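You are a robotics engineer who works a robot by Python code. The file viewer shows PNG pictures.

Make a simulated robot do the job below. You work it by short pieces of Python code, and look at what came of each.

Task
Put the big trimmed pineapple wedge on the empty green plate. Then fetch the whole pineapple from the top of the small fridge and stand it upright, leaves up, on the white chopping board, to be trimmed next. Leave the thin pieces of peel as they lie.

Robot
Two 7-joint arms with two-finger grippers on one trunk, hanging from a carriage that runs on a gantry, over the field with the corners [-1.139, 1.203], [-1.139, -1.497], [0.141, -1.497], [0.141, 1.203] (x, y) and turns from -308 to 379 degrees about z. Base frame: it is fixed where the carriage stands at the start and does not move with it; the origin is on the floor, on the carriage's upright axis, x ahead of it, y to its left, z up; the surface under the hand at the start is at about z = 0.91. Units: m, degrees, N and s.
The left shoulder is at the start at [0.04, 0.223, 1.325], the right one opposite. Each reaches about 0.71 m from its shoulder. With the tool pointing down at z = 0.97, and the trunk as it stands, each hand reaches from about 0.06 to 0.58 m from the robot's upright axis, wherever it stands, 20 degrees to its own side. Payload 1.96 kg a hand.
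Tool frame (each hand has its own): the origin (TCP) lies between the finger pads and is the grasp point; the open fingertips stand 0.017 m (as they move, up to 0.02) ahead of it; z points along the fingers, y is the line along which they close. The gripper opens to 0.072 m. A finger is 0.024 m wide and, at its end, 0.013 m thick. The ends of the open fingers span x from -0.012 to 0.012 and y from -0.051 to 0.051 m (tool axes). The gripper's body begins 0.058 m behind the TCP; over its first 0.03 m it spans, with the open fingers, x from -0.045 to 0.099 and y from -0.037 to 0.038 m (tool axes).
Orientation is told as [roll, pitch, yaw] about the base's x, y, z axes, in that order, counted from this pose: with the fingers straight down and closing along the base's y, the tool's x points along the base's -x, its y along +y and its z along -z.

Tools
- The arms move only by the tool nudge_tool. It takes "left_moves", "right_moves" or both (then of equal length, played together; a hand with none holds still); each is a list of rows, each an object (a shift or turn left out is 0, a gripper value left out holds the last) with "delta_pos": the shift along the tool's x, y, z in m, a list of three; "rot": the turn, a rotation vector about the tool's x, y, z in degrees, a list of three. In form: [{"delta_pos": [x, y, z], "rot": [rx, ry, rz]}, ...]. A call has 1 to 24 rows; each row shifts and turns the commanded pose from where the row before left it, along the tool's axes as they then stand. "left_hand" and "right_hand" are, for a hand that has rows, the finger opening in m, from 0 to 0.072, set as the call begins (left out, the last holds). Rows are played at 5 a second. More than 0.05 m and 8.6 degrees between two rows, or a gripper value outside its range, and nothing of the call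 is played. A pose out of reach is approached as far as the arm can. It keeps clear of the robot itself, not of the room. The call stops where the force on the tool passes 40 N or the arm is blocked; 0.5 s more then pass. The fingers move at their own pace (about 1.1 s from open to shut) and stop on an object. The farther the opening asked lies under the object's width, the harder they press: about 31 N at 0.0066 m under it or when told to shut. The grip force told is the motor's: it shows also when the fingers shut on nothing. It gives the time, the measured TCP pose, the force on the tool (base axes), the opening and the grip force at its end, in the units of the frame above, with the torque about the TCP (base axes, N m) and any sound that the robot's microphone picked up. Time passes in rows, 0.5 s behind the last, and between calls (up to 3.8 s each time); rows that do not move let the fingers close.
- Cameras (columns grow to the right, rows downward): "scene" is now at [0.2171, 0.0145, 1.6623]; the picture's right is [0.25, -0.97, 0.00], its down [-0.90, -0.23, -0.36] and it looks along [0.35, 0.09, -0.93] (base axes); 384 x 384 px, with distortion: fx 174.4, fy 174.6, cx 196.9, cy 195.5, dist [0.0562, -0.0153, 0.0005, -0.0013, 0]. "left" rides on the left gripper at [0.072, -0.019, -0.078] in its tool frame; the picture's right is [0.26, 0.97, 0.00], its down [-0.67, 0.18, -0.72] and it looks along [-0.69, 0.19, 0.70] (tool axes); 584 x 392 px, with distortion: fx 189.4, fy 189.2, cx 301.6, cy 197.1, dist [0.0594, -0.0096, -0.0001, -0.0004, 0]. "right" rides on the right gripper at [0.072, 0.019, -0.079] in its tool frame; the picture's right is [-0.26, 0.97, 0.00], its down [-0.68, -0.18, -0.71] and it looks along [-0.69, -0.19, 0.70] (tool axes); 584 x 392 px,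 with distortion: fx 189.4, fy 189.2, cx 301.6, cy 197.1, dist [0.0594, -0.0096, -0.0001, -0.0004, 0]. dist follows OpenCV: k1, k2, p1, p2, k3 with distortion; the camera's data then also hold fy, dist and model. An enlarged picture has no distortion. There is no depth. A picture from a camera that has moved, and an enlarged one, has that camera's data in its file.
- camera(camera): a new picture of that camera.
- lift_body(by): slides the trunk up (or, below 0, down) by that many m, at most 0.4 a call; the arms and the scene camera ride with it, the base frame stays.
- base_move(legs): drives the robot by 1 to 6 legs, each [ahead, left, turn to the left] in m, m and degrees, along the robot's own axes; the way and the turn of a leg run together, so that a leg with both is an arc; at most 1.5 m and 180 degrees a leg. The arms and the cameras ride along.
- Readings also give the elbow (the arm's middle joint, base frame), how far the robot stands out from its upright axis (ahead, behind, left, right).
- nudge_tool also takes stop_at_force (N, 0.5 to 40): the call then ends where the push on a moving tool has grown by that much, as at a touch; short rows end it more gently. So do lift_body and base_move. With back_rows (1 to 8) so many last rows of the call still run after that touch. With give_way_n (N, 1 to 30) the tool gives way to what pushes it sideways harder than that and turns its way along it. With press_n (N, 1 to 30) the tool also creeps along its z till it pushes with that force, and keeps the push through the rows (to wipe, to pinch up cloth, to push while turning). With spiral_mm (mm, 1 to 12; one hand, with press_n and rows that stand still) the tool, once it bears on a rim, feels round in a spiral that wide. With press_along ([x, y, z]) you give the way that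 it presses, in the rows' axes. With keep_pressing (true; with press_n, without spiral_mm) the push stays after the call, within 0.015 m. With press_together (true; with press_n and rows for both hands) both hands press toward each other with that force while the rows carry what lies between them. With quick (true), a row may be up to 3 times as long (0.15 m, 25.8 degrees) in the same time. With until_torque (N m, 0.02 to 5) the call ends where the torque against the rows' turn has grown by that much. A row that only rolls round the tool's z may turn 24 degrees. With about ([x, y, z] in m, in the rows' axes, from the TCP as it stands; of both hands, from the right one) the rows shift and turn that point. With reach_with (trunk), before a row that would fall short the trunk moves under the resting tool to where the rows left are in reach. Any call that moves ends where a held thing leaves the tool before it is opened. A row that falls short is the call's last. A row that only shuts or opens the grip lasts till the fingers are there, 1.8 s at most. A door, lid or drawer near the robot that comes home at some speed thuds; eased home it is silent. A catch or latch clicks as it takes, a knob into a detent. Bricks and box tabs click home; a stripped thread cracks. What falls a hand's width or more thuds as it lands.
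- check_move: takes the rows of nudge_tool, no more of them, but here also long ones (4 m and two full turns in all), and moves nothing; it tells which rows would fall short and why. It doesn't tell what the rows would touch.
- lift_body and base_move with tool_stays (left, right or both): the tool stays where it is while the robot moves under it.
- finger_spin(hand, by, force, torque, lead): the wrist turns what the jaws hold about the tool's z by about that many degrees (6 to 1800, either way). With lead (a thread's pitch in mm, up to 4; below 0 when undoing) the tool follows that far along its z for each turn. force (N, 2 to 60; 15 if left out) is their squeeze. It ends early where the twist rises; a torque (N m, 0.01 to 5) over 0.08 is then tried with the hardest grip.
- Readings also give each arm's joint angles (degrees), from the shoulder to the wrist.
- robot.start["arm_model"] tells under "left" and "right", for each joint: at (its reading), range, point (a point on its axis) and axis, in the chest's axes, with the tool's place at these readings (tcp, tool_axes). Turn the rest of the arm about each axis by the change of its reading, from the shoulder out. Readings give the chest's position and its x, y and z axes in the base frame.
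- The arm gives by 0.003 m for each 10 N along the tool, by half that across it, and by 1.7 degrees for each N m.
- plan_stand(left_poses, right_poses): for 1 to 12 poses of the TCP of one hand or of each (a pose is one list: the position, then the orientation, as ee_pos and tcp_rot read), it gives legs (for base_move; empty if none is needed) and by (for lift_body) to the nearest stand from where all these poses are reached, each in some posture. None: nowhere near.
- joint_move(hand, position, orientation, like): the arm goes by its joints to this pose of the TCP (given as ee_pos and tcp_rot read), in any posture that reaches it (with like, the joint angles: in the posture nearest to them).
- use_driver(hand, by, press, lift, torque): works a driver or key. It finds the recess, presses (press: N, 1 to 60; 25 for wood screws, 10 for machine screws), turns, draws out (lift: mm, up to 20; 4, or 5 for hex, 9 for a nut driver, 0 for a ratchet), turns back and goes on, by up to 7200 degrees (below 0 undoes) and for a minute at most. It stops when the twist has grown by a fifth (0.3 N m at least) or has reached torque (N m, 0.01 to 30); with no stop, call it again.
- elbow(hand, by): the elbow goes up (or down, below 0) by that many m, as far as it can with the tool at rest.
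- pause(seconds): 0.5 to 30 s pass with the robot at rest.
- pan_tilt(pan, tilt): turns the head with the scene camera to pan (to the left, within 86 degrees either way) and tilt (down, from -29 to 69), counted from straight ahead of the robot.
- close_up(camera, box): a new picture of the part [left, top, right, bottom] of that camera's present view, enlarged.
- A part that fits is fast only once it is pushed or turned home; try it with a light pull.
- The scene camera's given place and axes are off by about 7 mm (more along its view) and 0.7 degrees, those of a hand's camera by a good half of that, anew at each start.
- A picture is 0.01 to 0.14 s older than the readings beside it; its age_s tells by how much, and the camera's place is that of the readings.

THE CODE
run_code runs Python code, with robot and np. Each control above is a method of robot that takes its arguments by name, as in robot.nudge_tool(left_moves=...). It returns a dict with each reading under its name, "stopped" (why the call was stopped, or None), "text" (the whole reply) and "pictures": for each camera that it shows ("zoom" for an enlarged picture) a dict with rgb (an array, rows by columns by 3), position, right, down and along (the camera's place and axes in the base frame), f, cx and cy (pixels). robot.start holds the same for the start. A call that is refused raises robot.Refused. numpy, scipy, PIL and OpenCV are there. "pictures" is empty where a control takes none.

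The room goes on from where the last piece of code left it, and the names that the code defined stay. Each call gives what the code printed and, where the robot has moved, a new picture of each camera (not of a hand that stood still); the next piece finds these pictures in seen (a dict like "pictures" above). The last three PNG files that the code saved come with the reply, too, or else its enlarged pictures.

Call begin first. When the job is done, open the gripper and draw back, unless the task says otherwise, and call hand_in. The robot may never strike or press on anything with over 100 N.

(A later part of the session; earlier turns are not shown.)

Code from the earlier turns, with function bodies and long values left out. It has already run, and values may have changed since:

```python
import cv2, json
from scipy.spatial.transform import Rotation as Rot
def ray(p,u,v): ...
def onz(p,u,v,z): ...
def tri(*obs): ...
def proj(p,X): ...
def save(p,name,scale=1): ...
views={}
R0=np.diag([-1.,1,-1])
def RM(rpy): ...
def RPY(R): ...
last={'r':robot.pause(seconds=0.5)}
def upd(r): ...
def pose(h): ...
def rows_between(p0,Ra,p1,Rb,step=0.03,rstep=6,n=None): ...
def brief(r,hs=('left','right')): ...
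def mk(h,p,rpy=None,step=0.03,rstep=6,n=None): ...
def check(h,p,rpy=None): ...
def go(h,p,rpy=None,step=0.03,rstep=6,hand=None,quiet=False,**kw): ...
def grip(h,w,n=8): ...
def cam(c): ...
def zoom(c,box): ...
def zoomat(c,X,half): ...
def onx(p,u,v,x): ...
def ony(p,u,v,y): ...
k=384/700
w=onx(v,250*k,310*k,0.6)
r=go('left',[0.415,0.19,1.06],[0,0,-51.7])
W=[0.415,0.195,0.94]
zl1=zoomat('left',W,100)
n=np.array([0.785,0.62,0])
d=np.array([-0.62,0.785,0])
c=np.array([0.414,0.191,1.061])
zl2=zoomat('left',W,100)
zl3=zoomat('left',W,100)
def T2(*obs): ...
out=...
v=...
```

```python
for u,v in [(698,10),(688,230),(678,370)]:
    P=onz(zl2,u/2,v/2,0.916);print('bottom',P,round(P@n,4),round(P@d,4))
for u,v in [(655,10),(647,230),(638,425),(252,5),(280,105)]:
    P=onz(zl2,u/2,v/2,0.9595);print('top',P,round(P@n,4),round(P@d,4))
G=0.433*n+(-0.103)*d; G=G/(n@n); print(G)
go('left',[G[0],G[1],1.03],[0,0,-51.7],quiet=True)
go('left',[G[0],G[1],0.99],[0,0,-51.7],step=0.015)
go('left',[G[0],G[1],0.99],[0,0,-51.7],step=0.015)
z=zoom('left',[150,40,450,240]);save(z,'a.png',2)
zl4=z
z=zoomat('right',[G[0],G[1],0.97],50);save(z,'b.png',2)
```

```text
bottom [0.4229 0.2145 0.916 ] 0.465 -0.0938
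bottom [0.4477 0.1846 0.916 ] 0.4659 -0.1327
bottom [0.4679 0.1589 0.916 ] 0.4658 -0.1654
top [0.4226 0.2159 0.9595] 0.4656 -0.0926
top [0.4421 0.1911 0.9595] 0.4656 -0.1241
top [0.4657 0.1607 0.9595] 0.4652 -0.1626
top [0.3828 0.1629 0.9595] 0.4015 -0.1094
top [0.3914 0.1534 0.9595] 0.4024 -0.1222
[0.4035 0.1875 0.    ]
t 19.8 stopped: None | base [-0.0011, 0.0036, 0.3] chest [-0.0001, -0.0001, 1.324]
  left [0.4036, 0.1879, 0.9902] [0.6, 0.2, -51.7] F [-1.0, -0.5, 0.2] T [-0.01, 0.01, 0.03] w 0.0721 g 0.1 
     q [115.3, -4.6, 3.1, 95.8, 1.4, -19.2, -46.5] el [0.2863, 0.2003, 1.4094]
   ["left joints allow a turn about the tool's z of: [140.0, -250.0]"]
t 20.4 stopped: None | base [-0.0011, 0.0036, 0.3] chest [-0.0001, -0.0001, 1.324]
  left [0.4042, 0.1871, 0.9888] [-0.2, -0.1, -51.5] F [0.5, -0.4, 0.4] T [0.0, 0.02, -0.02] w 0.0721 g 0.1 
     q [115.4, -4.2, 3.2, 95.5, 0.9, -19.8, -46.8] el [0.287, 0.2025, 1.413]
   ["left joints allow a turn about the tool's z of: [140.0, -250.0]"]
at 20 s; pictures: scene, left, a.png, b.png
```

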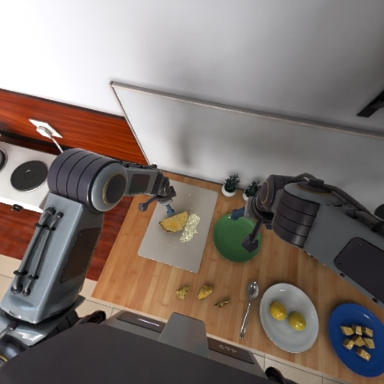

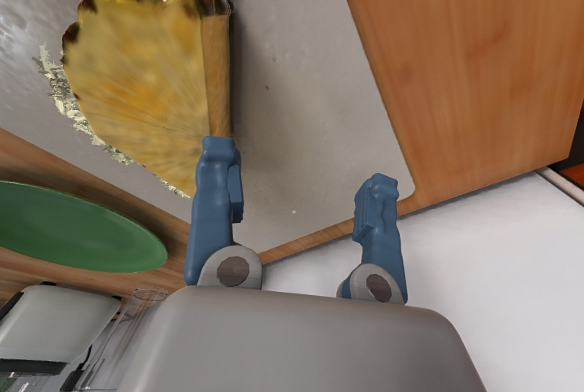

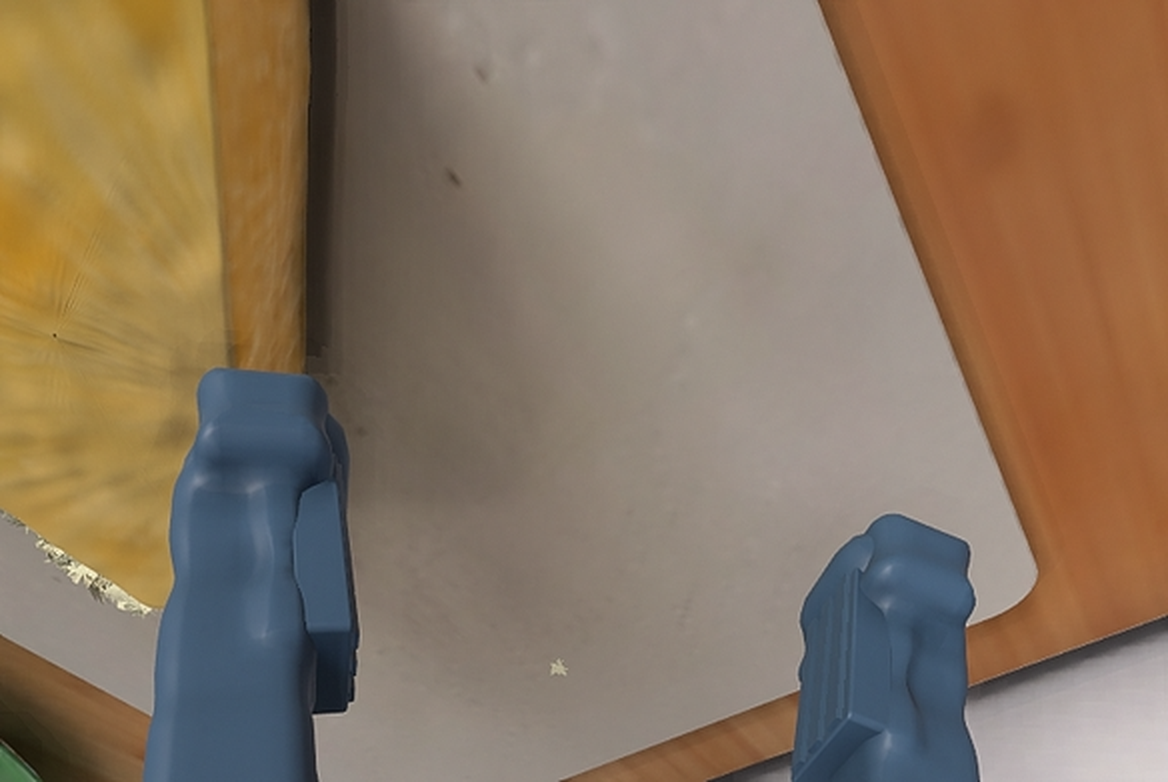

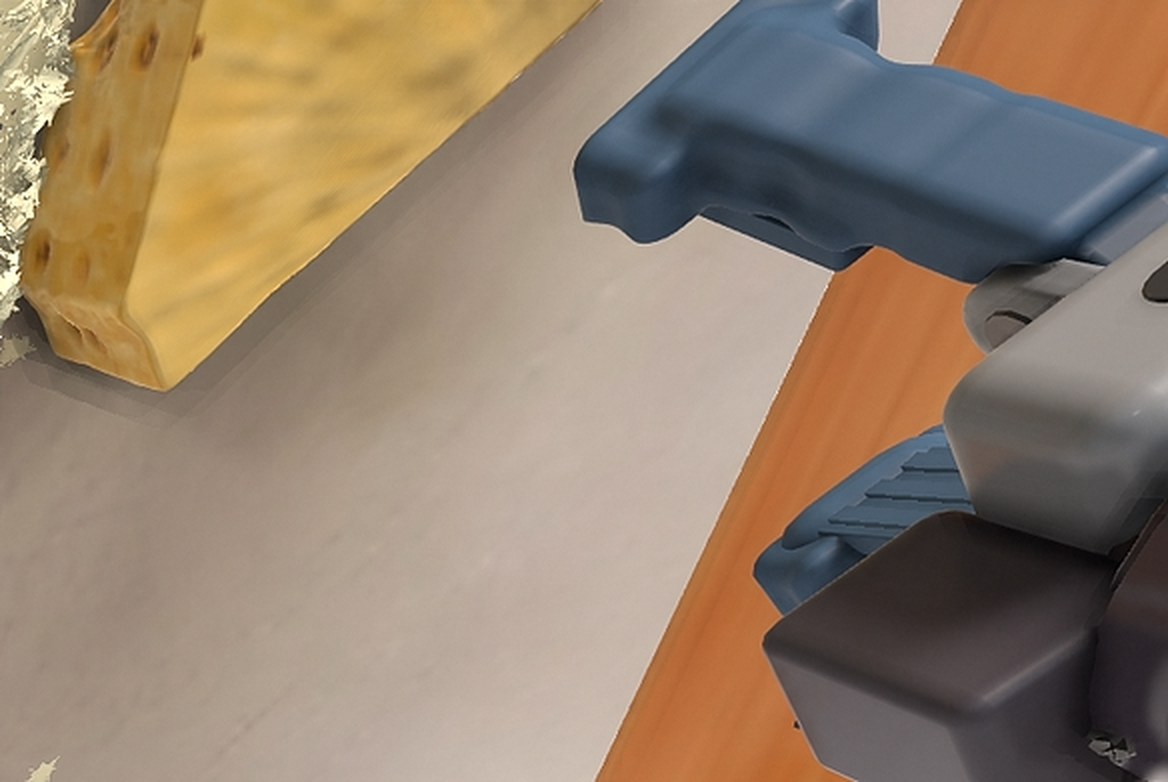

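```python
r=go('left',[G[0],G[1],1.06],[0,0,-51.7])
print(r['text'])
W=[0.36,0.15,0.94]
zs2=zoom('scene',[135,170,235,270]);save(zs2,'a.png',2)
zl1=zoomat('left',W,110); save(zl1,'zl1.png',2)
upd(robot.pause(seconds=3))
zl1b=zoomat('left',W,110); save(zl1b,'zl1b.png',2)
```

```text
t 21.5 stopped: None | base [-0.0011, 0.0036, 0.3] chest [-0.0001, -0.0001, 1.324]
  left [0.4029, 0.1864, 1.0599] [-0.1, -0.1, -51.5] F [-0.4, -0.2, 0.4] T [-0.01, -0.03, -0.01] w 0.0721 g 0.0 
     q [129.0, -3.7, 3.8, 103.0, 0.5, -26.0, -46.5] el [0.2581, 0.2039, 1.4674]
   ["left joints allow a turn about the tool's z of: [140.0, -250.0]"]
t: 21.5
left_ee_pos: [0.4029, 0.1864, 1.0599]
left_tcp_rot: [-0.1, -0.1, -51.5]
left_contact_force: [-0.4, -0.2, 0.4]
left_ft_torque: [-0.01, -0.03, -0.01]
left_width: 0.0721
left_grip_force: 0.0
left_joint angles: [129.0, -3.7, 3.8, 103.0, 0.5, -26.0, -46.5]
left_elbow: [0.2581, 0.2039, 1.4674]
right_ee_pos: [0.3518, -0.1063, 1.2181]
right_tcp_rot: [0.0, 0.0, 0.0]
right_contact_force: [0.8, -0.3, 0.1]
right_ft_torque: [0.0, 0.0, -0.02]
right_width: 0.0722
right_grip_force: 0.0
right_joint angles: [151.5, 8.8, 39.1, 112.2, 34.4, -44.1, 7.5]
right_elbow: [0.1831, -0.2463, 1.5425]
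left joints allow a turn about the tool's z of: [140.0, -250.0]
trunk travel left (down, up): [-0.648, 0.192]
robot x, y, heading: [-0.0011, 0.0036, 0.3]
stands out: [0.451, 0.094, 0.277, 0.309]
chest position: [-0.0001, -0.0001, 1.324]
chest axes: [[1.0, 0.0, 0.0], [0.0, 1.0, 0.0], [0.0, 0.0, 1.0]]
head pan, tilt: [14.2, 68.7]
at 25 s; pictures: scene, left, a.png, zl1.png, zl1b.png
```

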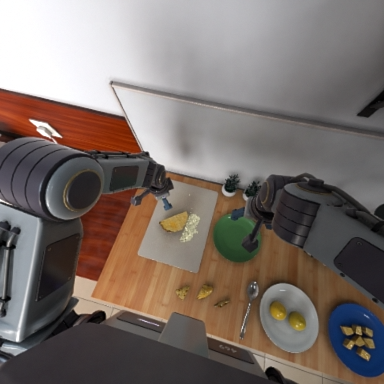

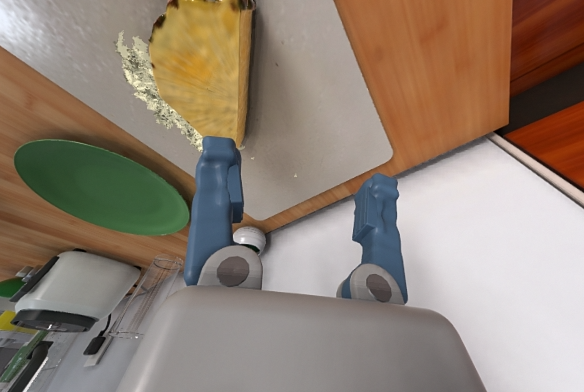

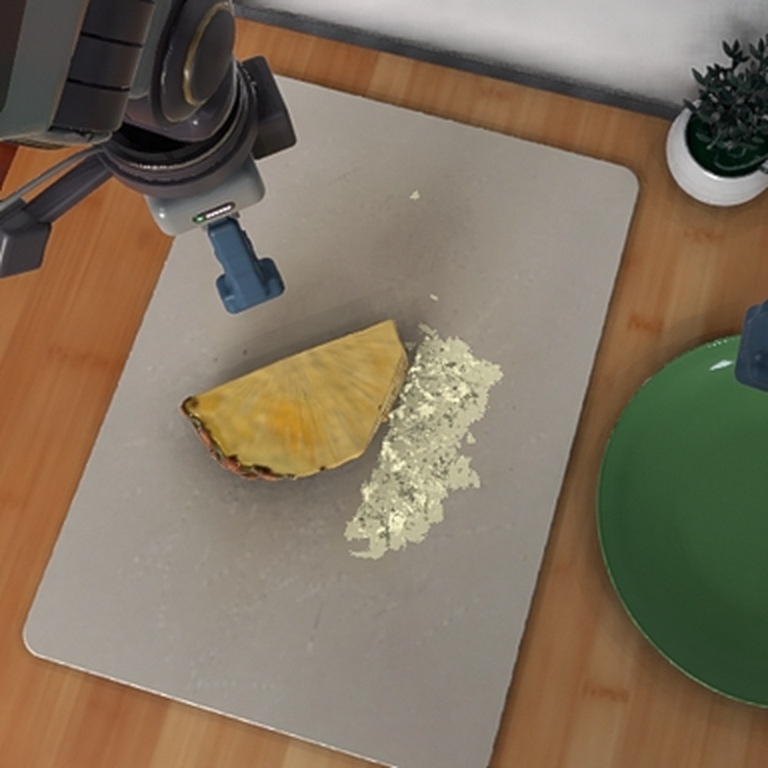

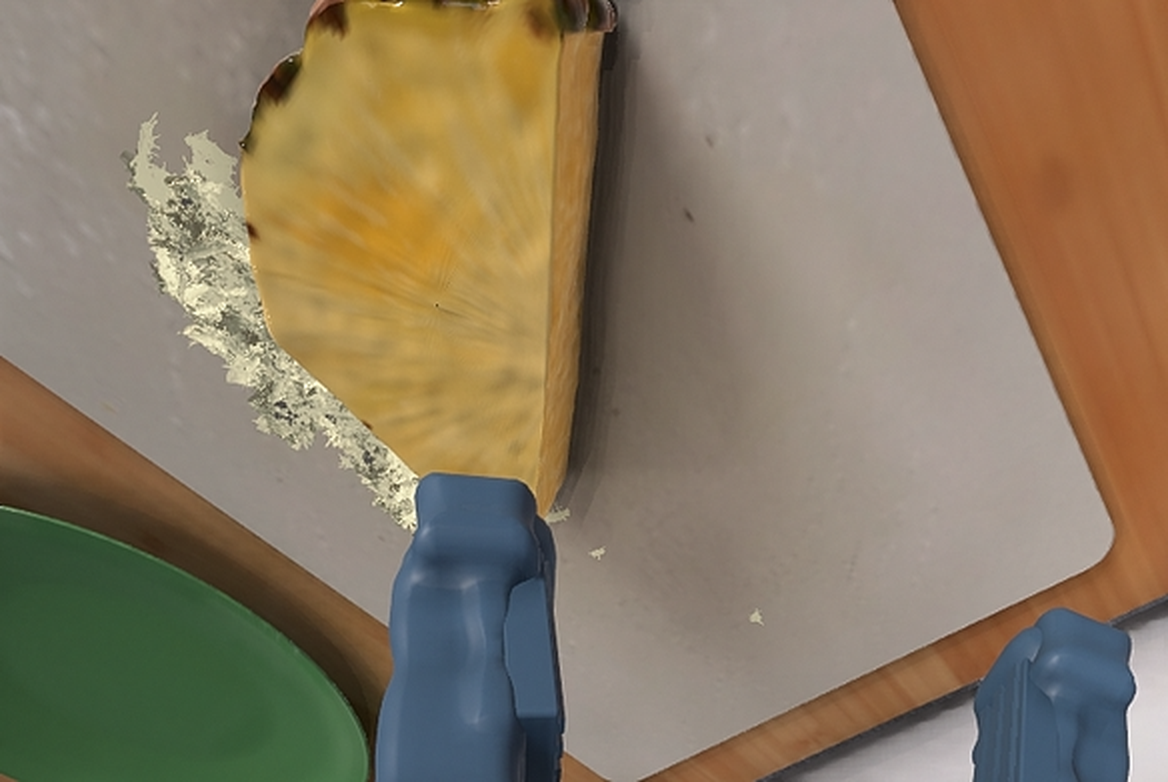

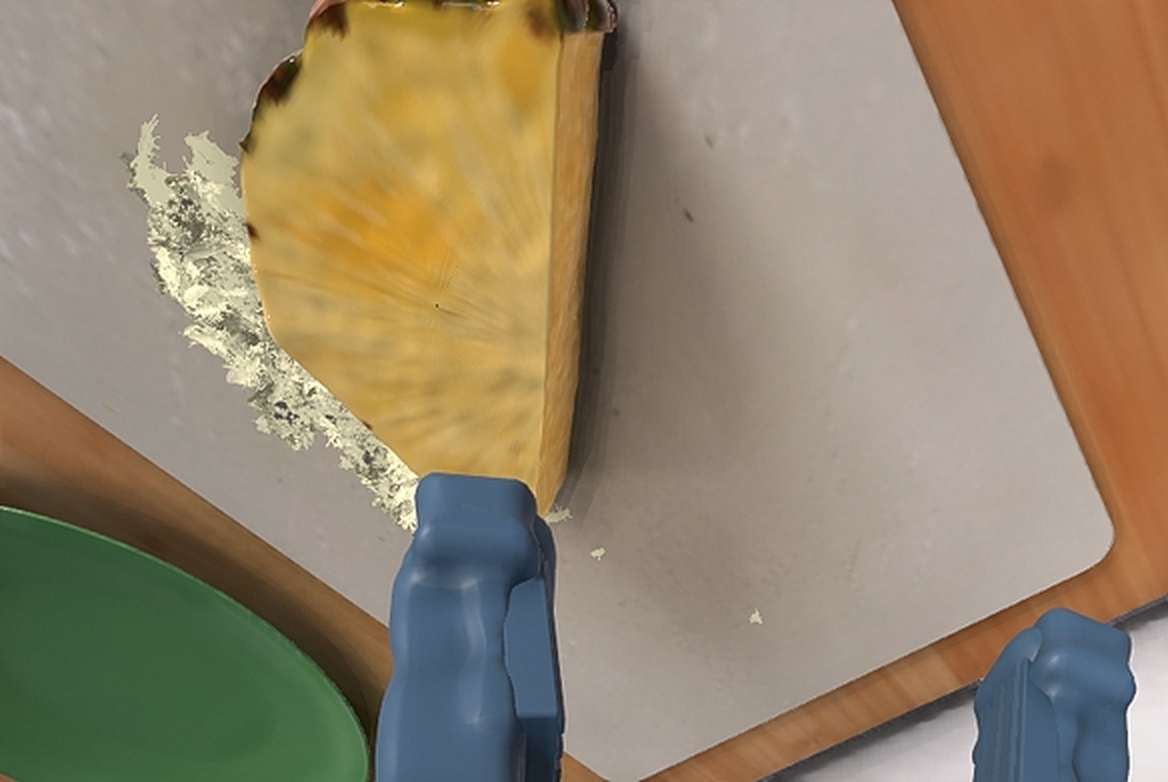

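```python
for nm,(u,v) in dict(dot=(437,305),spot=(252,232),pe=(243,147),corner=(270,335),e1=(560,50),e2=(551,260),e3=(540,470)).items():
    P=onz(zl1b,u/2,v/2,0.9597);print(nm,P,round(P@n,4),round(P@d,4))
dot=onz(zl1b,437/2,305/2,0.9597)
print('shift',dot-np.array([0.4106,0.1904,0.9596]))
G2=G+dot-np.array([0.4106,0.1904,0.9596])
go('left',[G2[0],G2[1],1.06],[0,0,-51.7])
W=[G2[0],G2[1],0.94]
zl2=zoomat('left',W,100); save(zl2,'zl2.png',2)
```

```text
dot [0.3383 0.1359 0.9597] 0.3498 -0.1031
spot [0.3056 0.116  0.9597] 0.3118 -0.0984
pe [0.2973 0.1296 0.9597] 0.3138 -0.0826
corner [0.3185 0.0979 0.9597] 0.3107 -0.1206
e1 [0.3258 0.1927 0.9597] 0.3752 -0.0507
e2 [0.3479 0.1644 0.9597] 0.375 -0.0866
e3 [0.3798 0.1226 0.9597] 0.3742 -0.1393
shift [-0.0723 -0.0545  0.0001]
t 25.7 stopped: None | base [-0.0011, 0.0036, 0.3] chest [-0.0001, -0.0001, 1.3238]
  left [0.3302, 0.1342, 1.0608] [0.2, -0.2, -52.0] F [-0.1, -0.6, 0.1] T [-0.02, 0.0, 0.01] w 0.0721 g 0.1 
     q [135.9, -9.0, 14.6, 119.8, 3.9, -15.3, -36.4] el [0.2369, 0.1743, 1.4887]
   ["left joints allow a turn about the tool's z of: [100.0, -220.0]"]
at 26 s; pictures: scene, left, zl2.png
```

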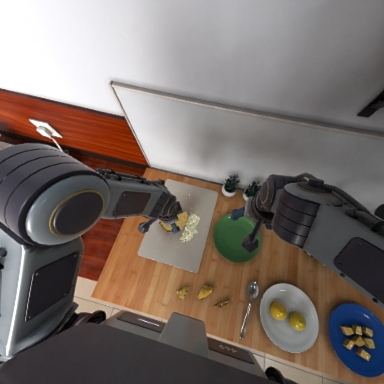

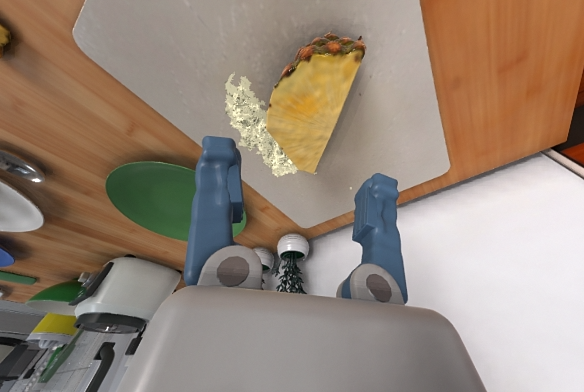

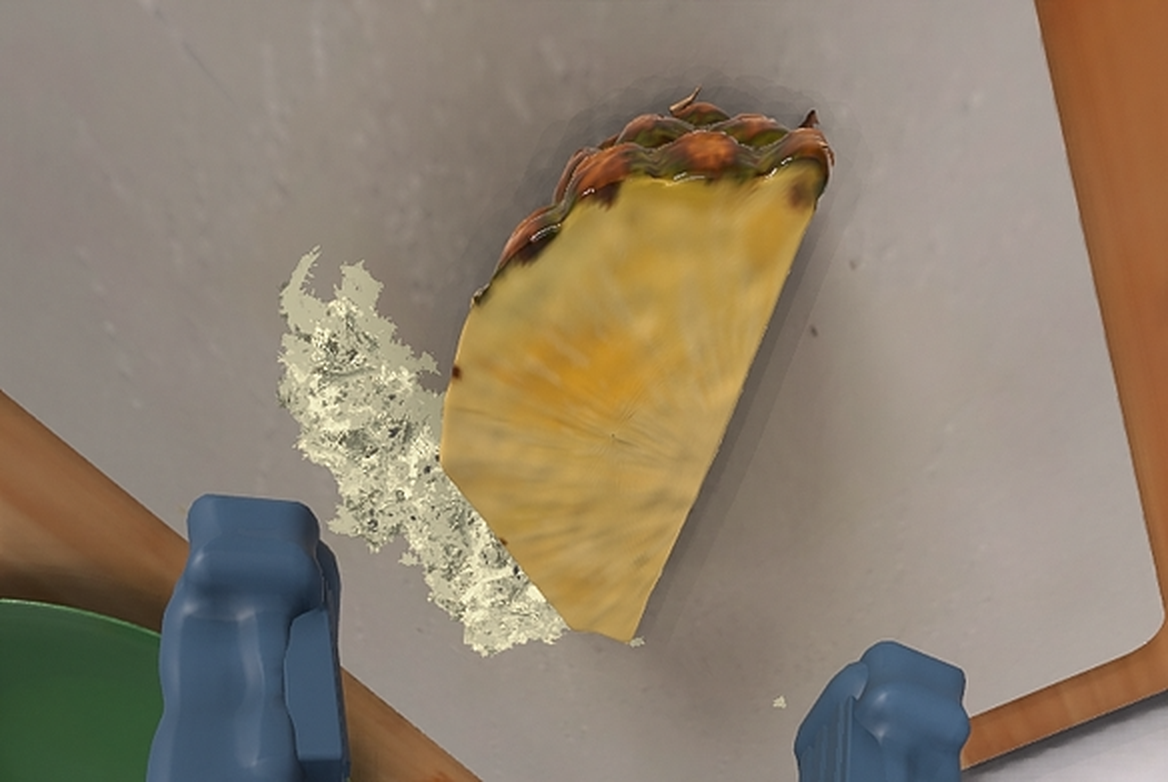

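```python
print(T2((zl1b,437,305),(zl2,612,436)),T2((zl1b,252,232),(zl2,457,372)))
for nm,(u,v) in dict(dot=(612,436),a=(472,310),spot=(452,372),corner=(441,462),e1=(812,220),e2=(740,392),e3=(632,642)).items():
    P=onz(zl2,u/2,v/2,0.9597);print(nm,P,round(P@n,4),round(P@d,4))
G2=(0.3425*n-0.100*d)/(n@n);print(G2)
go('left',[G2[0],G2[1],0.99],[0,0,-52.2],step=0.015)
z=zoom('left',[150,0,480,222]);save(z,'a.png',2);zl4=z
```

```text
(array([0.3388, 0.1363, 0.962 ]), [0.0008233184515658267, 0.0008233184515658733]) (array([0.3063, 0.1169, 0.962 ]), [0.0005697149981049726, 0.0005697149981049889])
dot [0.3402 0.1351 0.9597] 0.3508 -0.1049
a [0.2998 0.127  0.9597] 0.3141 -0.0862
spot [0.3065 0.1147 0.9597] 0.3117 -0.1
corner [0.3203 0.0978 0.9597] 0.312 -0.1218
e1 [0.3283 0.1921 0.9597] 0.3769 -0.0528
e2 [0.3495 0.1646 0.9597] 0.3764 -0.0875
e3 [0.395  0.1036 0.9597] 0.3743 -0.1635
[0.3307 0.1338 0.    ]
t 27.3 stopped: None | base [-0.0011, 0.0036, 0.3] chest [-0.0001, -0.0001, 1.3238]
  left [0.3326, 0.1351, 0.9896] [0.0, 0.5, -52.0] F [0.3, 0.3, 0.2] T [-0.02, 0.0, 0.02] w 0.0721 g 0.1 
     q [120.1, -11.6, 11.4, 111.4, 4.5, -8.5, -36.9] el [0.269, 0.1638, 1.4283]
   ["left joints allow a turn about the tool's z of: [140.0, -230.0]"]
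at 27 s; pictures: scene, left, a.png
```

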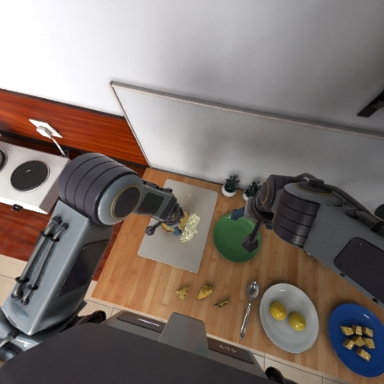

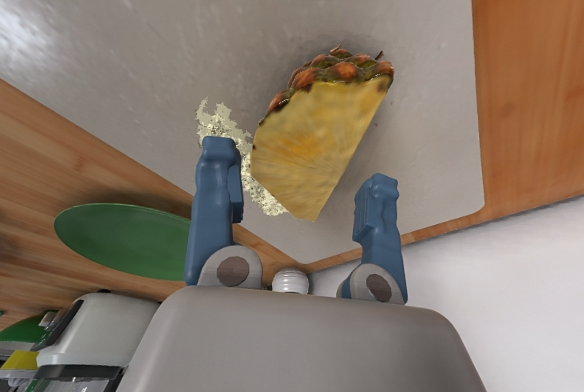

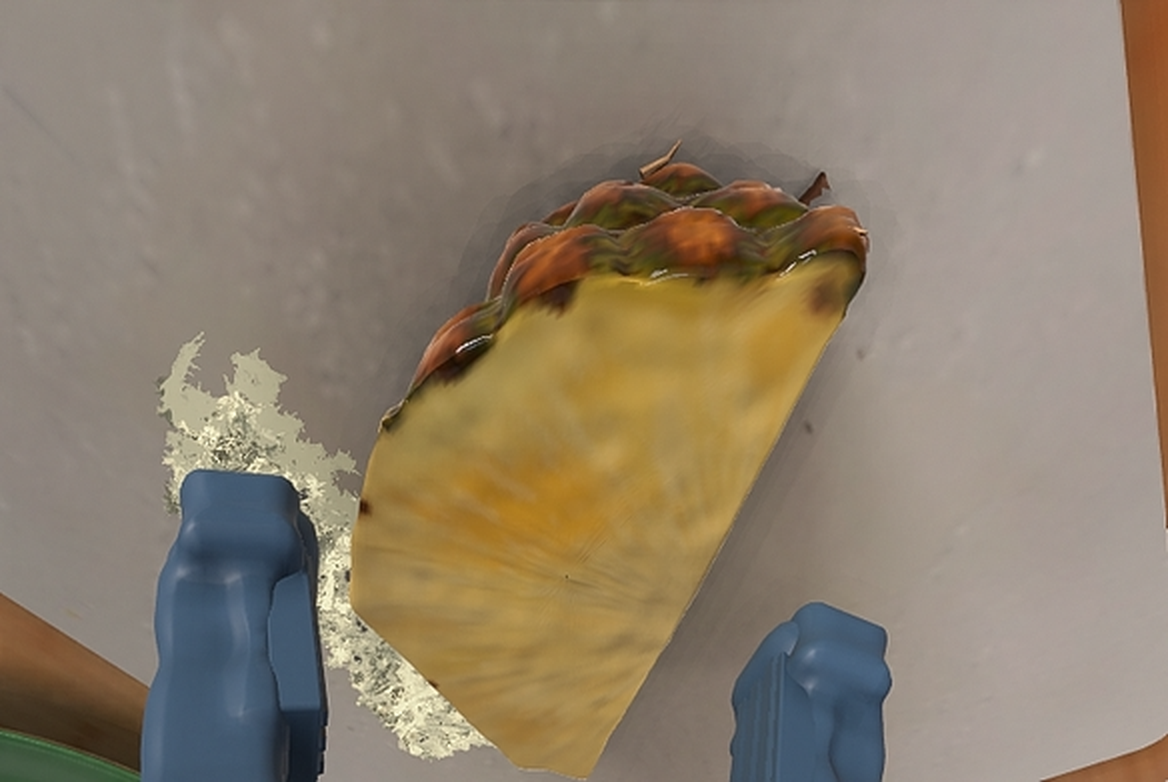

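```python
p,R=pose('left')
for nm,(u,v) in dict(dot=(567,577),a=(380,432),spot=(359,507),corner=(351,603),e1=(835,332),e2=(720,555),e3=(600,755)).items():
    P=onz(zl4,u/2,v/2,0.960);print(nm,P,round(P@n,4),round(P@d,4),'tool',R.T@(P-p))
for y in(-0.036,0.036):
    print(proj(zl4,p+R@np.array([0.012,y,0.0]))*2,proj(zl4,p+R@np.array([0.012,y,0.017]))*2)
```

```text
dot [0.3399 0.136  0.96  ] 0.3511 -0.104 tool [-0.0041  0.0063  0.0296]
a [0.299  0.1284 0.96  ] 0.3143 -0.0846 tool [ 0.0151 -0.0307  0.0297]
spot [0.3062 0.1157 0.96  ] 0.3121 -0.099 tool [ 0.0007 -0.0328  0.0296]
corner [0.3197 0.0988 0.96  ] 0.3123 -0.1206 tool [-0.0209 -0.0325  0.0294]
e1 [0.3279 0.1918 0.96  ] 0.3763 -0.0527 tool [0.0473 0.0312 0.03  ]
e2 [0.3527 0.1612 0.96  ] 0.3769 -0.0921 tool [0.0079 0.032  0.0297]
e3 [0.3876 0.1121 0.96  ] 0.3738 -0.1523 tool [-0.0522  0.0292  0.0291]
[300.4048 547.2776] [327.8044 481.7649]
[792.2596 653.1202] [766.4705 584.4136]
at 27 s; pictures: none, as the robot has not moved
```

```python
p,R=pose('left')
r=go('left',[p[0]-0.0003,p[1]-0.0003,0.948],[0,0,-52.2],step=0.005,stop_at_force=3)
z=zoom('left',[150,60,450,260]);save(z,'a.png',2)
```

```text
t 29.6 stopped: None | base [-0.0011, 0.0036, 0.3] chest [-0.0002, -0.0001, 1.3238]
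  left [0.3311, 0.1345, 0.9481] [-0.3, 0.1, -52.1] F [-0.8, -0.1, 1.0] T [-0.02, 0.01, 0.01] w 0.0721 g 0.0 
     q [111.2, -12.1, 9.4, 105.6, 4.3, -5.3, -37.8] el [0.284, 0.166, 1.3876]
   ["left joints allow a turn about the tool's z of: [140.0, -240.0]"]
at 30 s; pictures: scene, left, a.png
```

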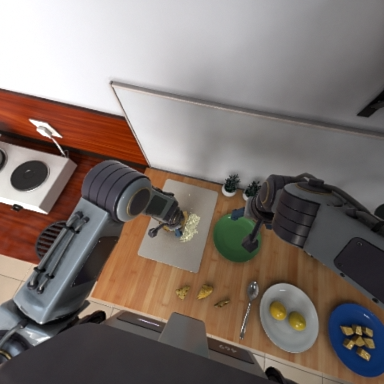

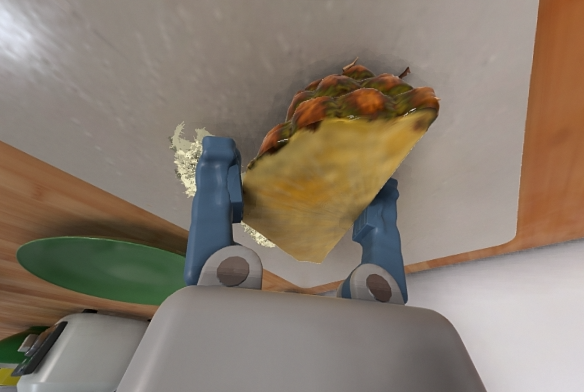

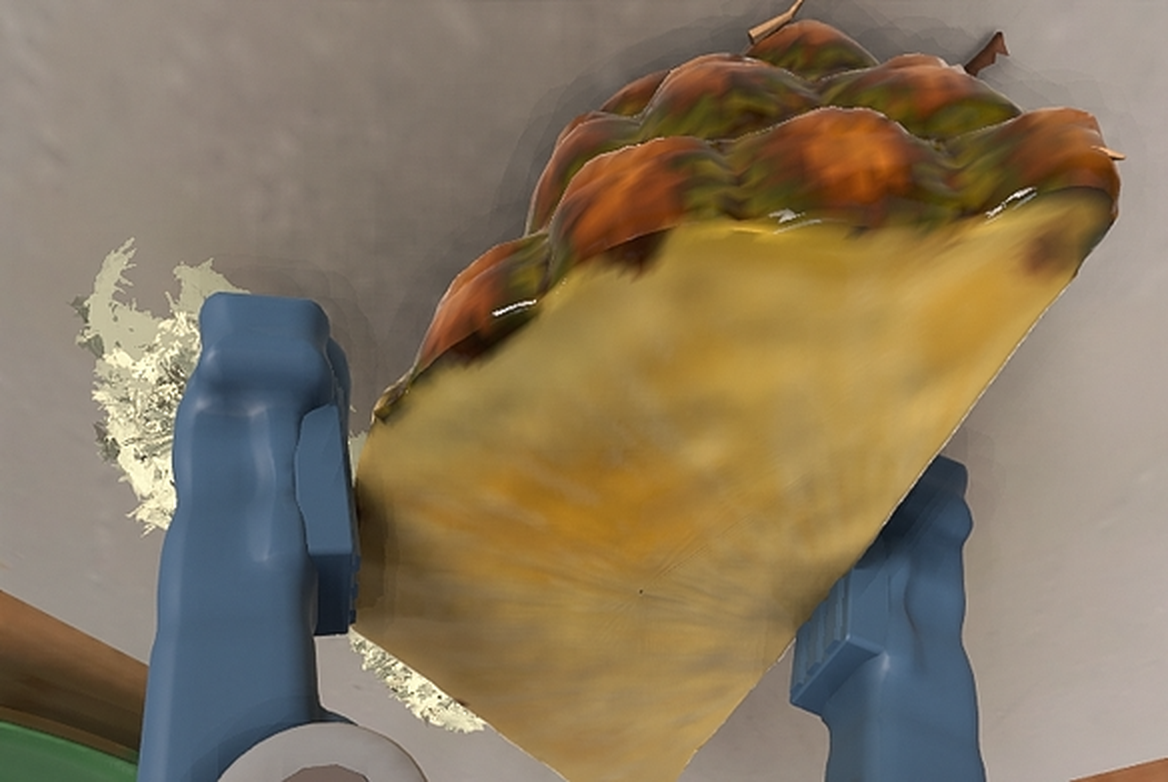

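```python
p,R=pose('left')
r=go('left',[p[0],p[1],0.9505],None,step=0.005,quiet=True)
r=grip('left',0.059,8)
z=zoom('left',[150,60,450,260]);save(z,'a.png',2)
```

```text
t 32.9 stopped: None | base [-0.0011, 0.0036, 0.3] chest [-0.0001, -0.0001, 1.3238]
  left [0.3314, 0.1343, 0.95] [-0.2, -0.1, -52.5] F [0.5, 0.3, 0.0] T [0.0, 0.06, 0.03] w 0.0619 g 12.2 
     q [111.6, -12.0, 9.3, 106.1, 4.1, -5.2, -38.3] el [0.2862, 0.1637, 1.3922]
   ["left joints allow a turn about the tool's z of: [140.0, -240.0]"]
at 33 s; pictures: scene, left, a.png
```

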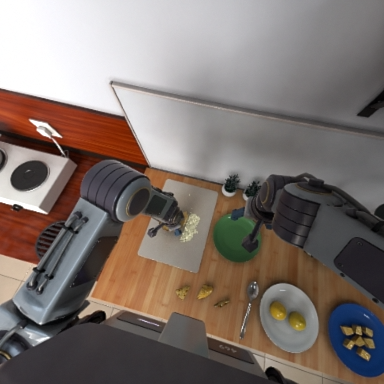

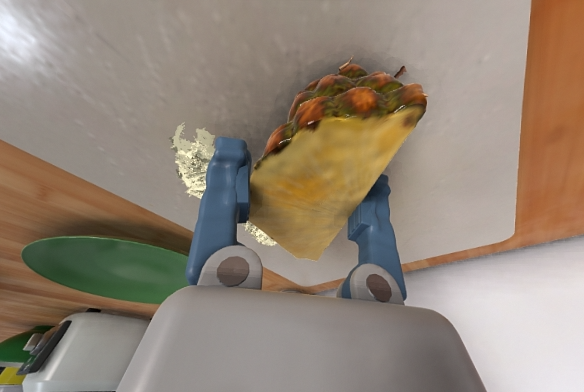

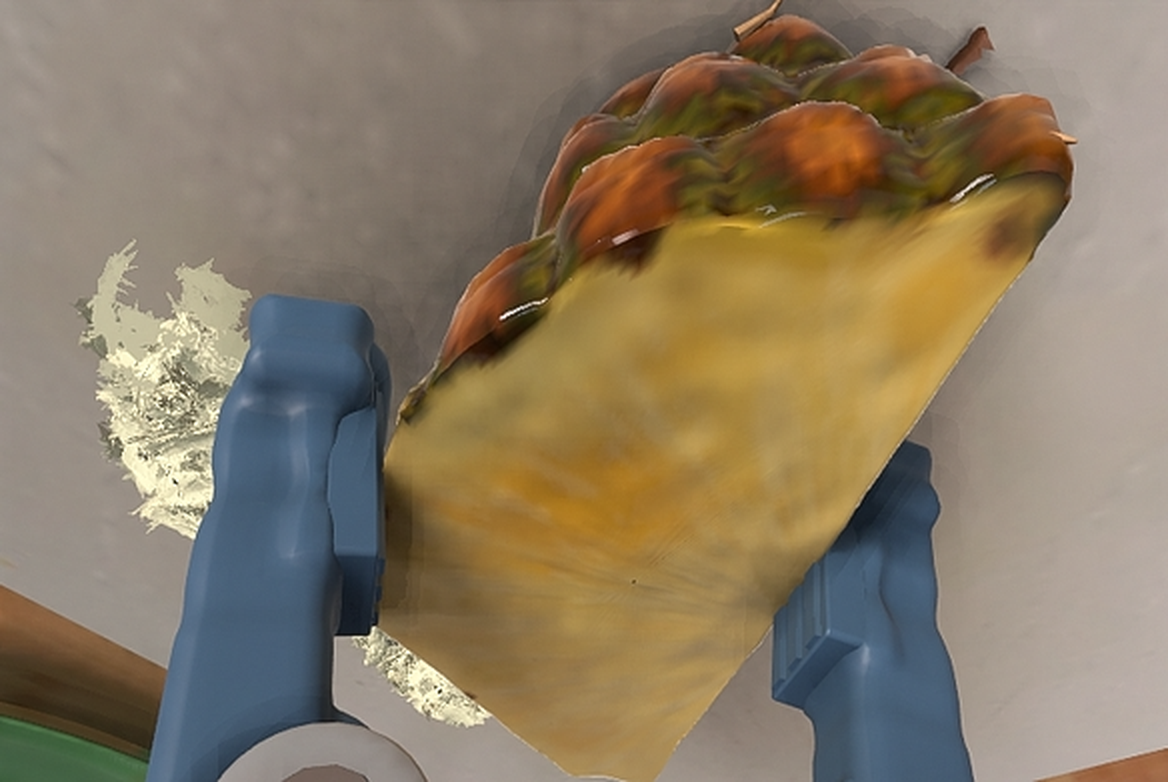

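```python
r=grip('left',0.0572,8)
Gz=pose('left')[0].copy()
r=go('left',[Gz[0],Gz[1],0.975],None,step=0.005)
r=upd(robot.pause(seconds=1.5));brief(r,('left',))
z=zoom('left',[150,60,450,260]);save(z,'a.png',2)
def greenmask(p):
    hsv=cv2.cvtColor(np.array(p['rgb']).astype(np.uint8),cv2.COLOR_RGB2HSV)
    m=((hsv[...,0]>40)&(hsv[...,0]<80)&(hsv[...,1]>60)&(hsv[...,2]>35)).astype(np.uint8)
    cs,_=cv2.findContours(m,cv2.RETR_EXTERNAL,cv2.CHAIN_APPROX_NONE)
    return cs
def fitc(P):
    A=np.c_[2*P[:,0],2*P[:,1],np.ones(len(P))];s=np.linalg.lstsq(A,(P[:,:2]**2).sum(1),rcond=None)[0]
    r=np.sqrt(s[2]+s[0]**2+s[1]**2);return s[:2],r,np.std(np.linalg.norm(P[:,:2]-s[:2],axis=1))
for c in('right','left'):
    p=cam(c);cs=max(greenmask(p),key=cv2.contourArea)[:,0]
    hull=cv2.convexHull(cs)[:,0]; hull=hull[hull[:,1]>2]
    if c=='left': hull=hull[hull[:,0]<185]
    for zz in(0.92,0.93,0.94):
        print(c,zz,fitc(np.array([onz(p,u,v,zz) for u,v in hull])))
save(zoom('right',[170,0,410,160]),'b.png',2)
```

```text
t 34.7 stopped: None | base [-0.0011, 0.0036, 0.3] chest [-0.0001, -0.0001, 1.3238]
  left [0.3327, 0.1359, 0.9497] [-0.2, -0.1, -52.5] F [-1.5, 0.3, -0.2] T [0.03, 0.02, -0.01] w 0.0611 g 14.5 
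     q [111.6, -12.0, 9.3, 106.1, 4.1, -5.2, -38.3] el [0.2862, 0.1637, 1.3922]
   ["left joints allow a turn about the tool's z of: [140.0, -240.0]"]
t 36.5 stopped: None | base [-0.0011, 0.0036, 0.3] chest [-0.0002, -0.0001, 1.3238]
  left [0.3315, 0.1348, 0.9755] [-0.2, -0.1, -52.5] F [0.1, 0.3, -1.6] T [0.05, 0.02, 0.02] w 0.0611 g 14.0 
     q [117.2, -11.7, 10.5, 109.9, 3.9, -6.8, -37.8] el [0.2783, 0.1647, 1.4176]
   ["left joints allow a turn about the tool's z of: [140.0, -230.0]"]
t 38.0 stopped: None | base [-0.0011, 0.0036, 0.3] chest [-0.0002, -0.0001, 1.3238]
  left [0.3315, 0.1347, 0.9758] [-0.2, -0.1, -52.5] F [0.1, 0.3, -1.5] T [0.01, 0.02, 0.01] w 0.0611 g 14.0 
     q [117.2, -11.7, 10.6, 109.9, 3.9, -6.8, -37.8] el [0.2766, 0.1643, 1.4143]
right 0.92 (array([ 0.3495, -0.1279]), np.float64(0.10044576281404889), np.float64(0.0002303039418544331))
right 0.93 (array([ 0.3477, -0.1268]), np.float64(0.09776792322956347), np.float64(0.00022416414068529317))
right 0.94 (array([ 0.3459, -0.1257]), np.float64(0.09509008364507796), np.float64(0.0002180243395161555))
left 0.92 (array([ 0.3573, -0.1552]), np.float64(0.10780668884605128), np.float64(0.0006566398969209163))
left 0.93 (array([ 0.3511, -0.1302]), np.float64(0.09977938513450649), np.float64(0.0006077463826304463))
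left 0.94 (array([ 0.3448, -0.1053]), np.float64(0.0917520814229611), np.float64(0.0005588528683399826))
at 38 s; pictures: scene, left, a.png, b.png
```

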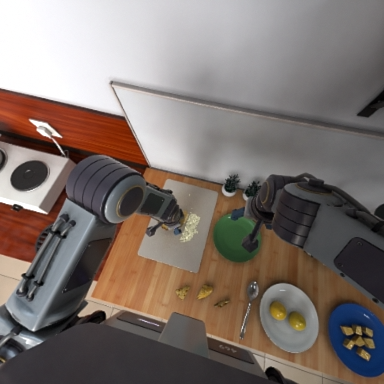

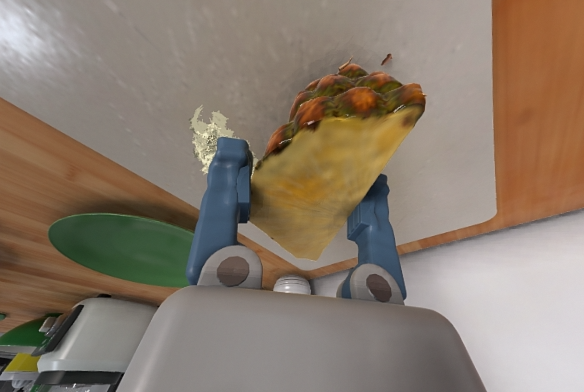

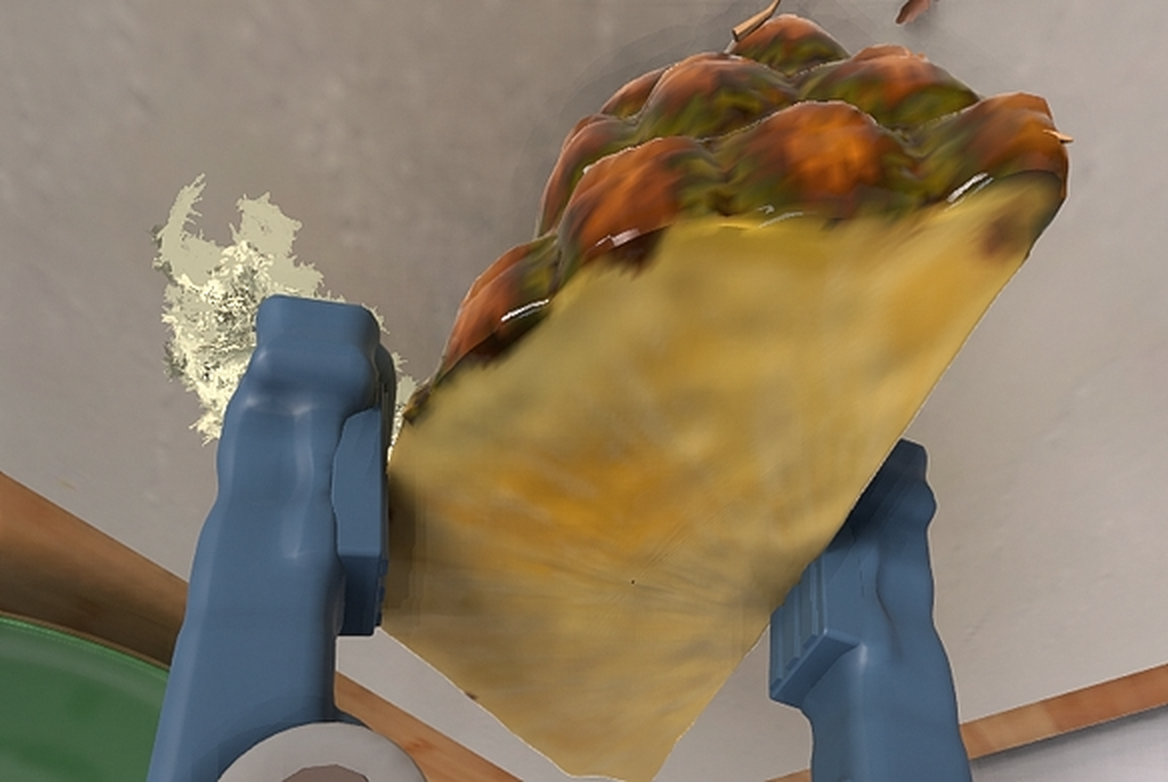

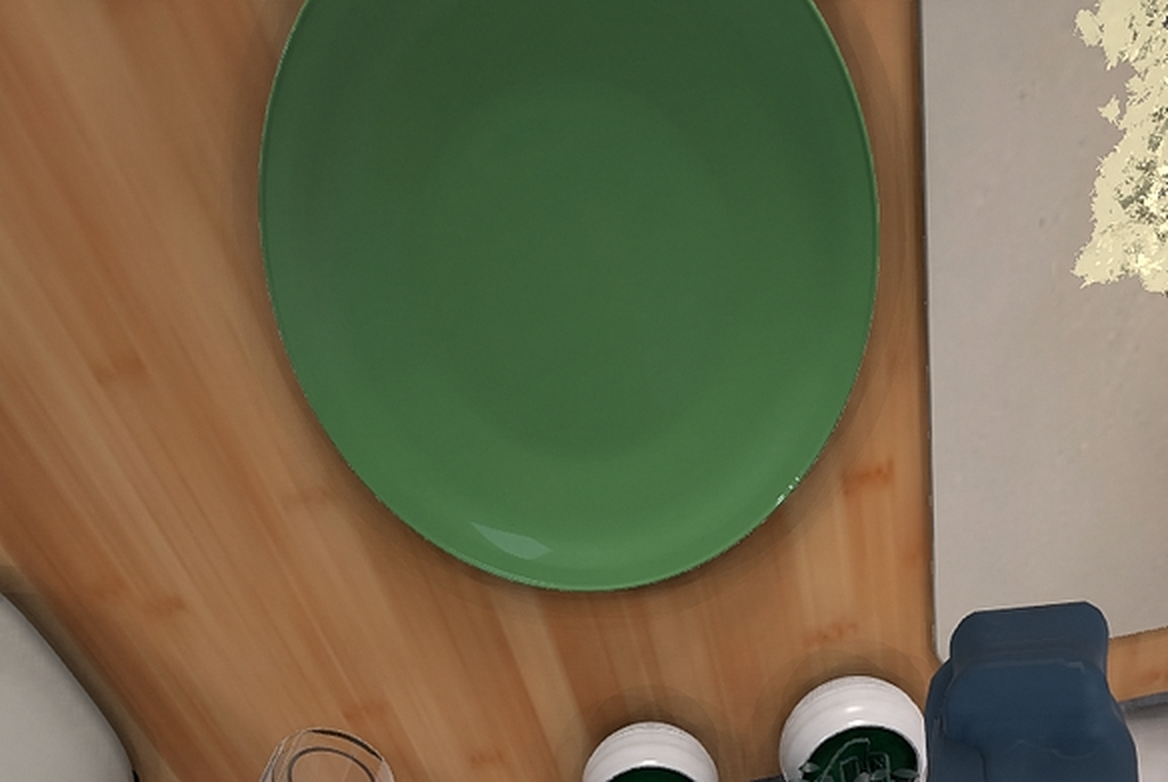

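```python
check('right',[0.25,-0.36,1.2],[0,0,0])
r=go('right',[0.25,-0.36,1.2],[0,0,0])
PL=np.array([0.348,-0.127,0])-0.008*n
r=go('left',[0.331,0.135,1.02],None,step=0.01)
check('left',[PL[0],PL[1],1.02],[0,0,-52.5])
check('left',[PL[0],PL[1],0.95],[0,0,-52.5])
```

```text
right hand would fall short: row 6 (row 6: joint 1, 5 at its end (1 is at the shoulder); short by 0.031 m and 0.0 degrees; another posture of the arm reaches the last pose; with reach_with the robot looks for a place from which the rows are in reach)
t 40.5 stopped: None | base [-0.0011, 0.0036, 0.3] chest [0.0008, 0.0007, 1.3251]
  right [0.2629, -0.3341, 1.1981] [0.2, -0.1, 0.1] F [-0.4, 0.2, -0.1] T [0.01, 0.01, 0.02] w 0.0722 g 0.0 
     q [170.3, 65.0, 26.6, 133.0, 83.2, -28.4, -37.4] el [0.085, -0.4553, 1.4403]
   ['right hand out of reach, approached as far as the arm can: row 10 (row 10: joint 1, 5 at its end (1 is at the shoulder); short by 0.03 m and 0.0 degrees)', "right joints allow a turn about the tool's z of: [210.0, -130.0]"]
t 41.9 stopped: None | base [-0.0011, 0.0036, 0.3] chest [0.0009, 0.0007, 1.3251]
  left [0.3308, 0.1354, 1.0204] [-0.2, -0.1, -52.5] F [0.5, 0.2, -2.0] T [-0.01, 0.01, -0.01] w 0.0611 g 14.3 
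     q [126.7, -10.5, 12.3, 115.6, 3.5, -10.6, -37.4] el [0.2622, 0.1672, 1.4559]
   ["left joints allow a turn about the tool's z of: [140.0, -230.0]"]
left hand would fall short: row 6 (row 6: joint 2, 5 at its end (1 is at the shoulder); short by 0.033 m and 0.0 degrees; no clear posture reaches the last pose from here; it does with the tool turned by [-12.0, -9.0, 0.0] degrees about the base axes; with reach_with the robot looks for a place from which the rows are in reach)
left hand would fall short: row 6 (row 6: joint 2 at its end (1 is at the shoulder); short by 0.045 m and 0.0 degrees; no clear posture reaches the last pose from here; it does with the tool turned by [-12.0, -9.0, 0.0] degrees about the base axes; with reach_with the robot looks for a place from which the rows are in reach)
at 42 s; pictures: scene, right, left
```

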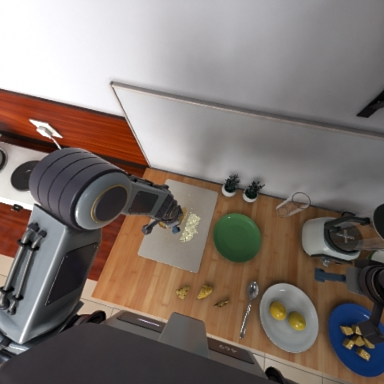

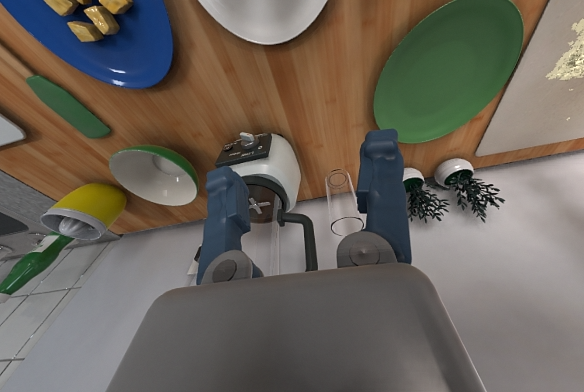

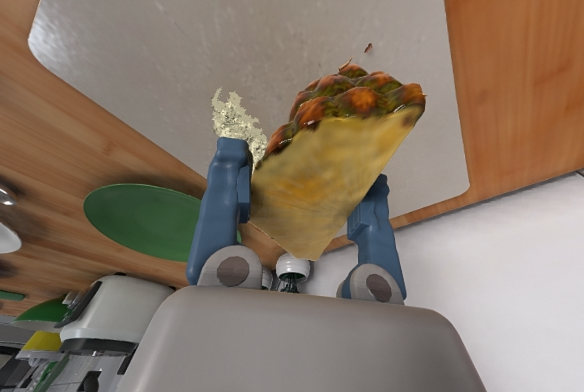

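```python
r=upd(robot.base_move(legs=[[0,0,-18]]));brief(r)
p,R=pose('left')
check('left',[PL[0],PL[1],1.02],None)
check('left',[PL[0],PL[1],0.95],None)
```

```text
t 43.4 stopped: None | base [0.0029, 0.0016, -17.9] chest [0.0009, 0.0008, 1.3251]
  left [0.3564, 0.0265, 1.0186] [-0.2, -0.1, -70.5] F [0.2, 0.4, -1.9] T [-0.01, -0.01, 0.0] w 0.0611 g 14.1 
     q [126.6, -10.6, 12.3, 115.6, 3.5, -10.4, -37.4] el [0.3013, 0.0808, 1.4557]
  right [0.1464, -0.3988, 1.1994] [0.0, -0.1, -18.0] F [0.5, 0.0, -0.1] T [-0.01, 0.0, 0.01] w 0.0722 g 0.0 
     q [170.1, 64.8, 26.8, 132.9, 83.1, -28.4, -37.2] el [-0.0595, -0.4573, 1.4414]
every row is in reach
every row is in reach
at 43 s; pictures: scene, right, left
```

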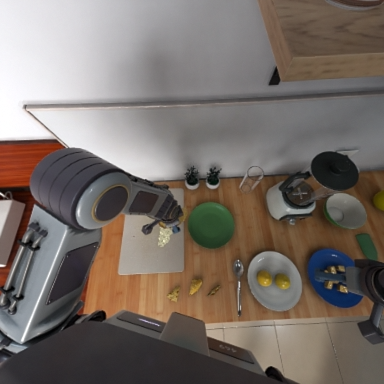

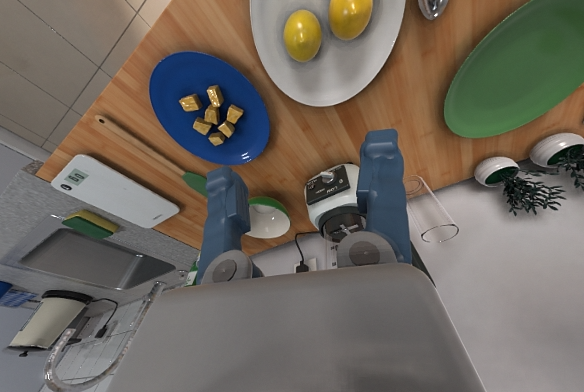

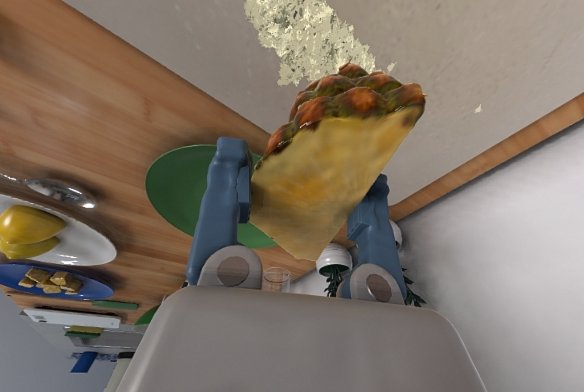

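```python
p,R=pose('left')
PL=np.array([0.348,-0.127,0])-0.007*R[:,1]
r=go('left',[PL[0],PL[1],1.02],[0,0,-70.5],step=0.015)
r=go('left',[PL[0],PL[1],0.975],[0,0,-70.5],step=0.01)
save(zoomat('scene',[0.348,-0.127,0.93],45),'a.png',2)
r=go('left',[PL[0],PL[1],0.94],[0,0,-70.5],step=0.002,stop_at_force=2.5)
r=upd(robot.pause(seconds=1));brief(r,('left',))
save(zoomat('right',[0.348,-0.127,0.95],60),'b.png',2)
```

```text
t 46.2 stopped: None | base [0.0029, 0.0016, -18.0] chest [0.0004, -0.0007, 1.3252]
  left [0.3411, -0.1292, 1.02] [-0.2, 0.0, -70.5] F [0.7, -0.7, -1.6] T [0.02, 0.01, 0.02] w 0.0611 g 13.9 
     q [111.7, -17.0, 40.7, 84.7, 35.2, -25.2, -37.5] el [0.3022, 0.0401, 1.395]
   ["left joints allow a turn about the tool's z of: [140.0, -240.0]"]
t 47.7 stopped: None | base [0.0029, 0.0016, -18.0] chest [0.0, 0.0005, 1.3264]
  left [0.3406, -0.1299, 0.9757] [0.1, -0.2, -70.7] F [0.1, -0.9, -1.7] T [0.0, 0.01, -0.02] w 0.0611 g 14.1 
     q [101.1, -17.7, 39.8, 77.6, 38.5, -20.2, -42.3] el [0.306, 0.0338, 1.3517]
   ["left joints allow a turn about the tool's z of: [140.0, -240.0]"]
t 51.0 stopped: stopped in row 14 (left hand): the force on the tool changed by as much as was asked; the commanded pose now lies on the row's line, as far along as the tool got | base [0.0029, 0.0016, -18.0] chest [0.0001, 0.0005, 1.3264]
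  left [0.3428, -0.1281, 0.9531] [0.1, -0.1, -70.7] F [-0.6, 0.0, -2.2] T [-0.04, 0.02, -0.03] w 0.0611 g 14.4 
     q [96.9, -18.7, 37.4, 73.9, 37.5, -19.3, -43.4] el [0.3083, 0.0272, 1.3342]
   ["left joints allow a turn about the tool's z of: [130.0, -250.0]", "stopped in row 14 (left hand): the force on the tool changed by as much as was asked; the commanded pose now lies on the row's line, as far along as the tool got"]
t 52.0 stopped: None | base [0.0029, 0.0016, -18.0] chest [0.0, 0.0005, 1.3265]
  left [0.3428, -0.1281, 0.9532] [0.1, -0.1, -70.7] F [-0.1, -0.6, -1.3] T [-0.03, 0.0, -0.02] w 0.0611 g 14.3 
     q [96.9, -18.7, 37.4, 73.9, 37.4, -19.3, -43.4] el [0.3071, 0.0272, 1.3351]
at 52 s; pictures: scene, left, a.png, b.png
```

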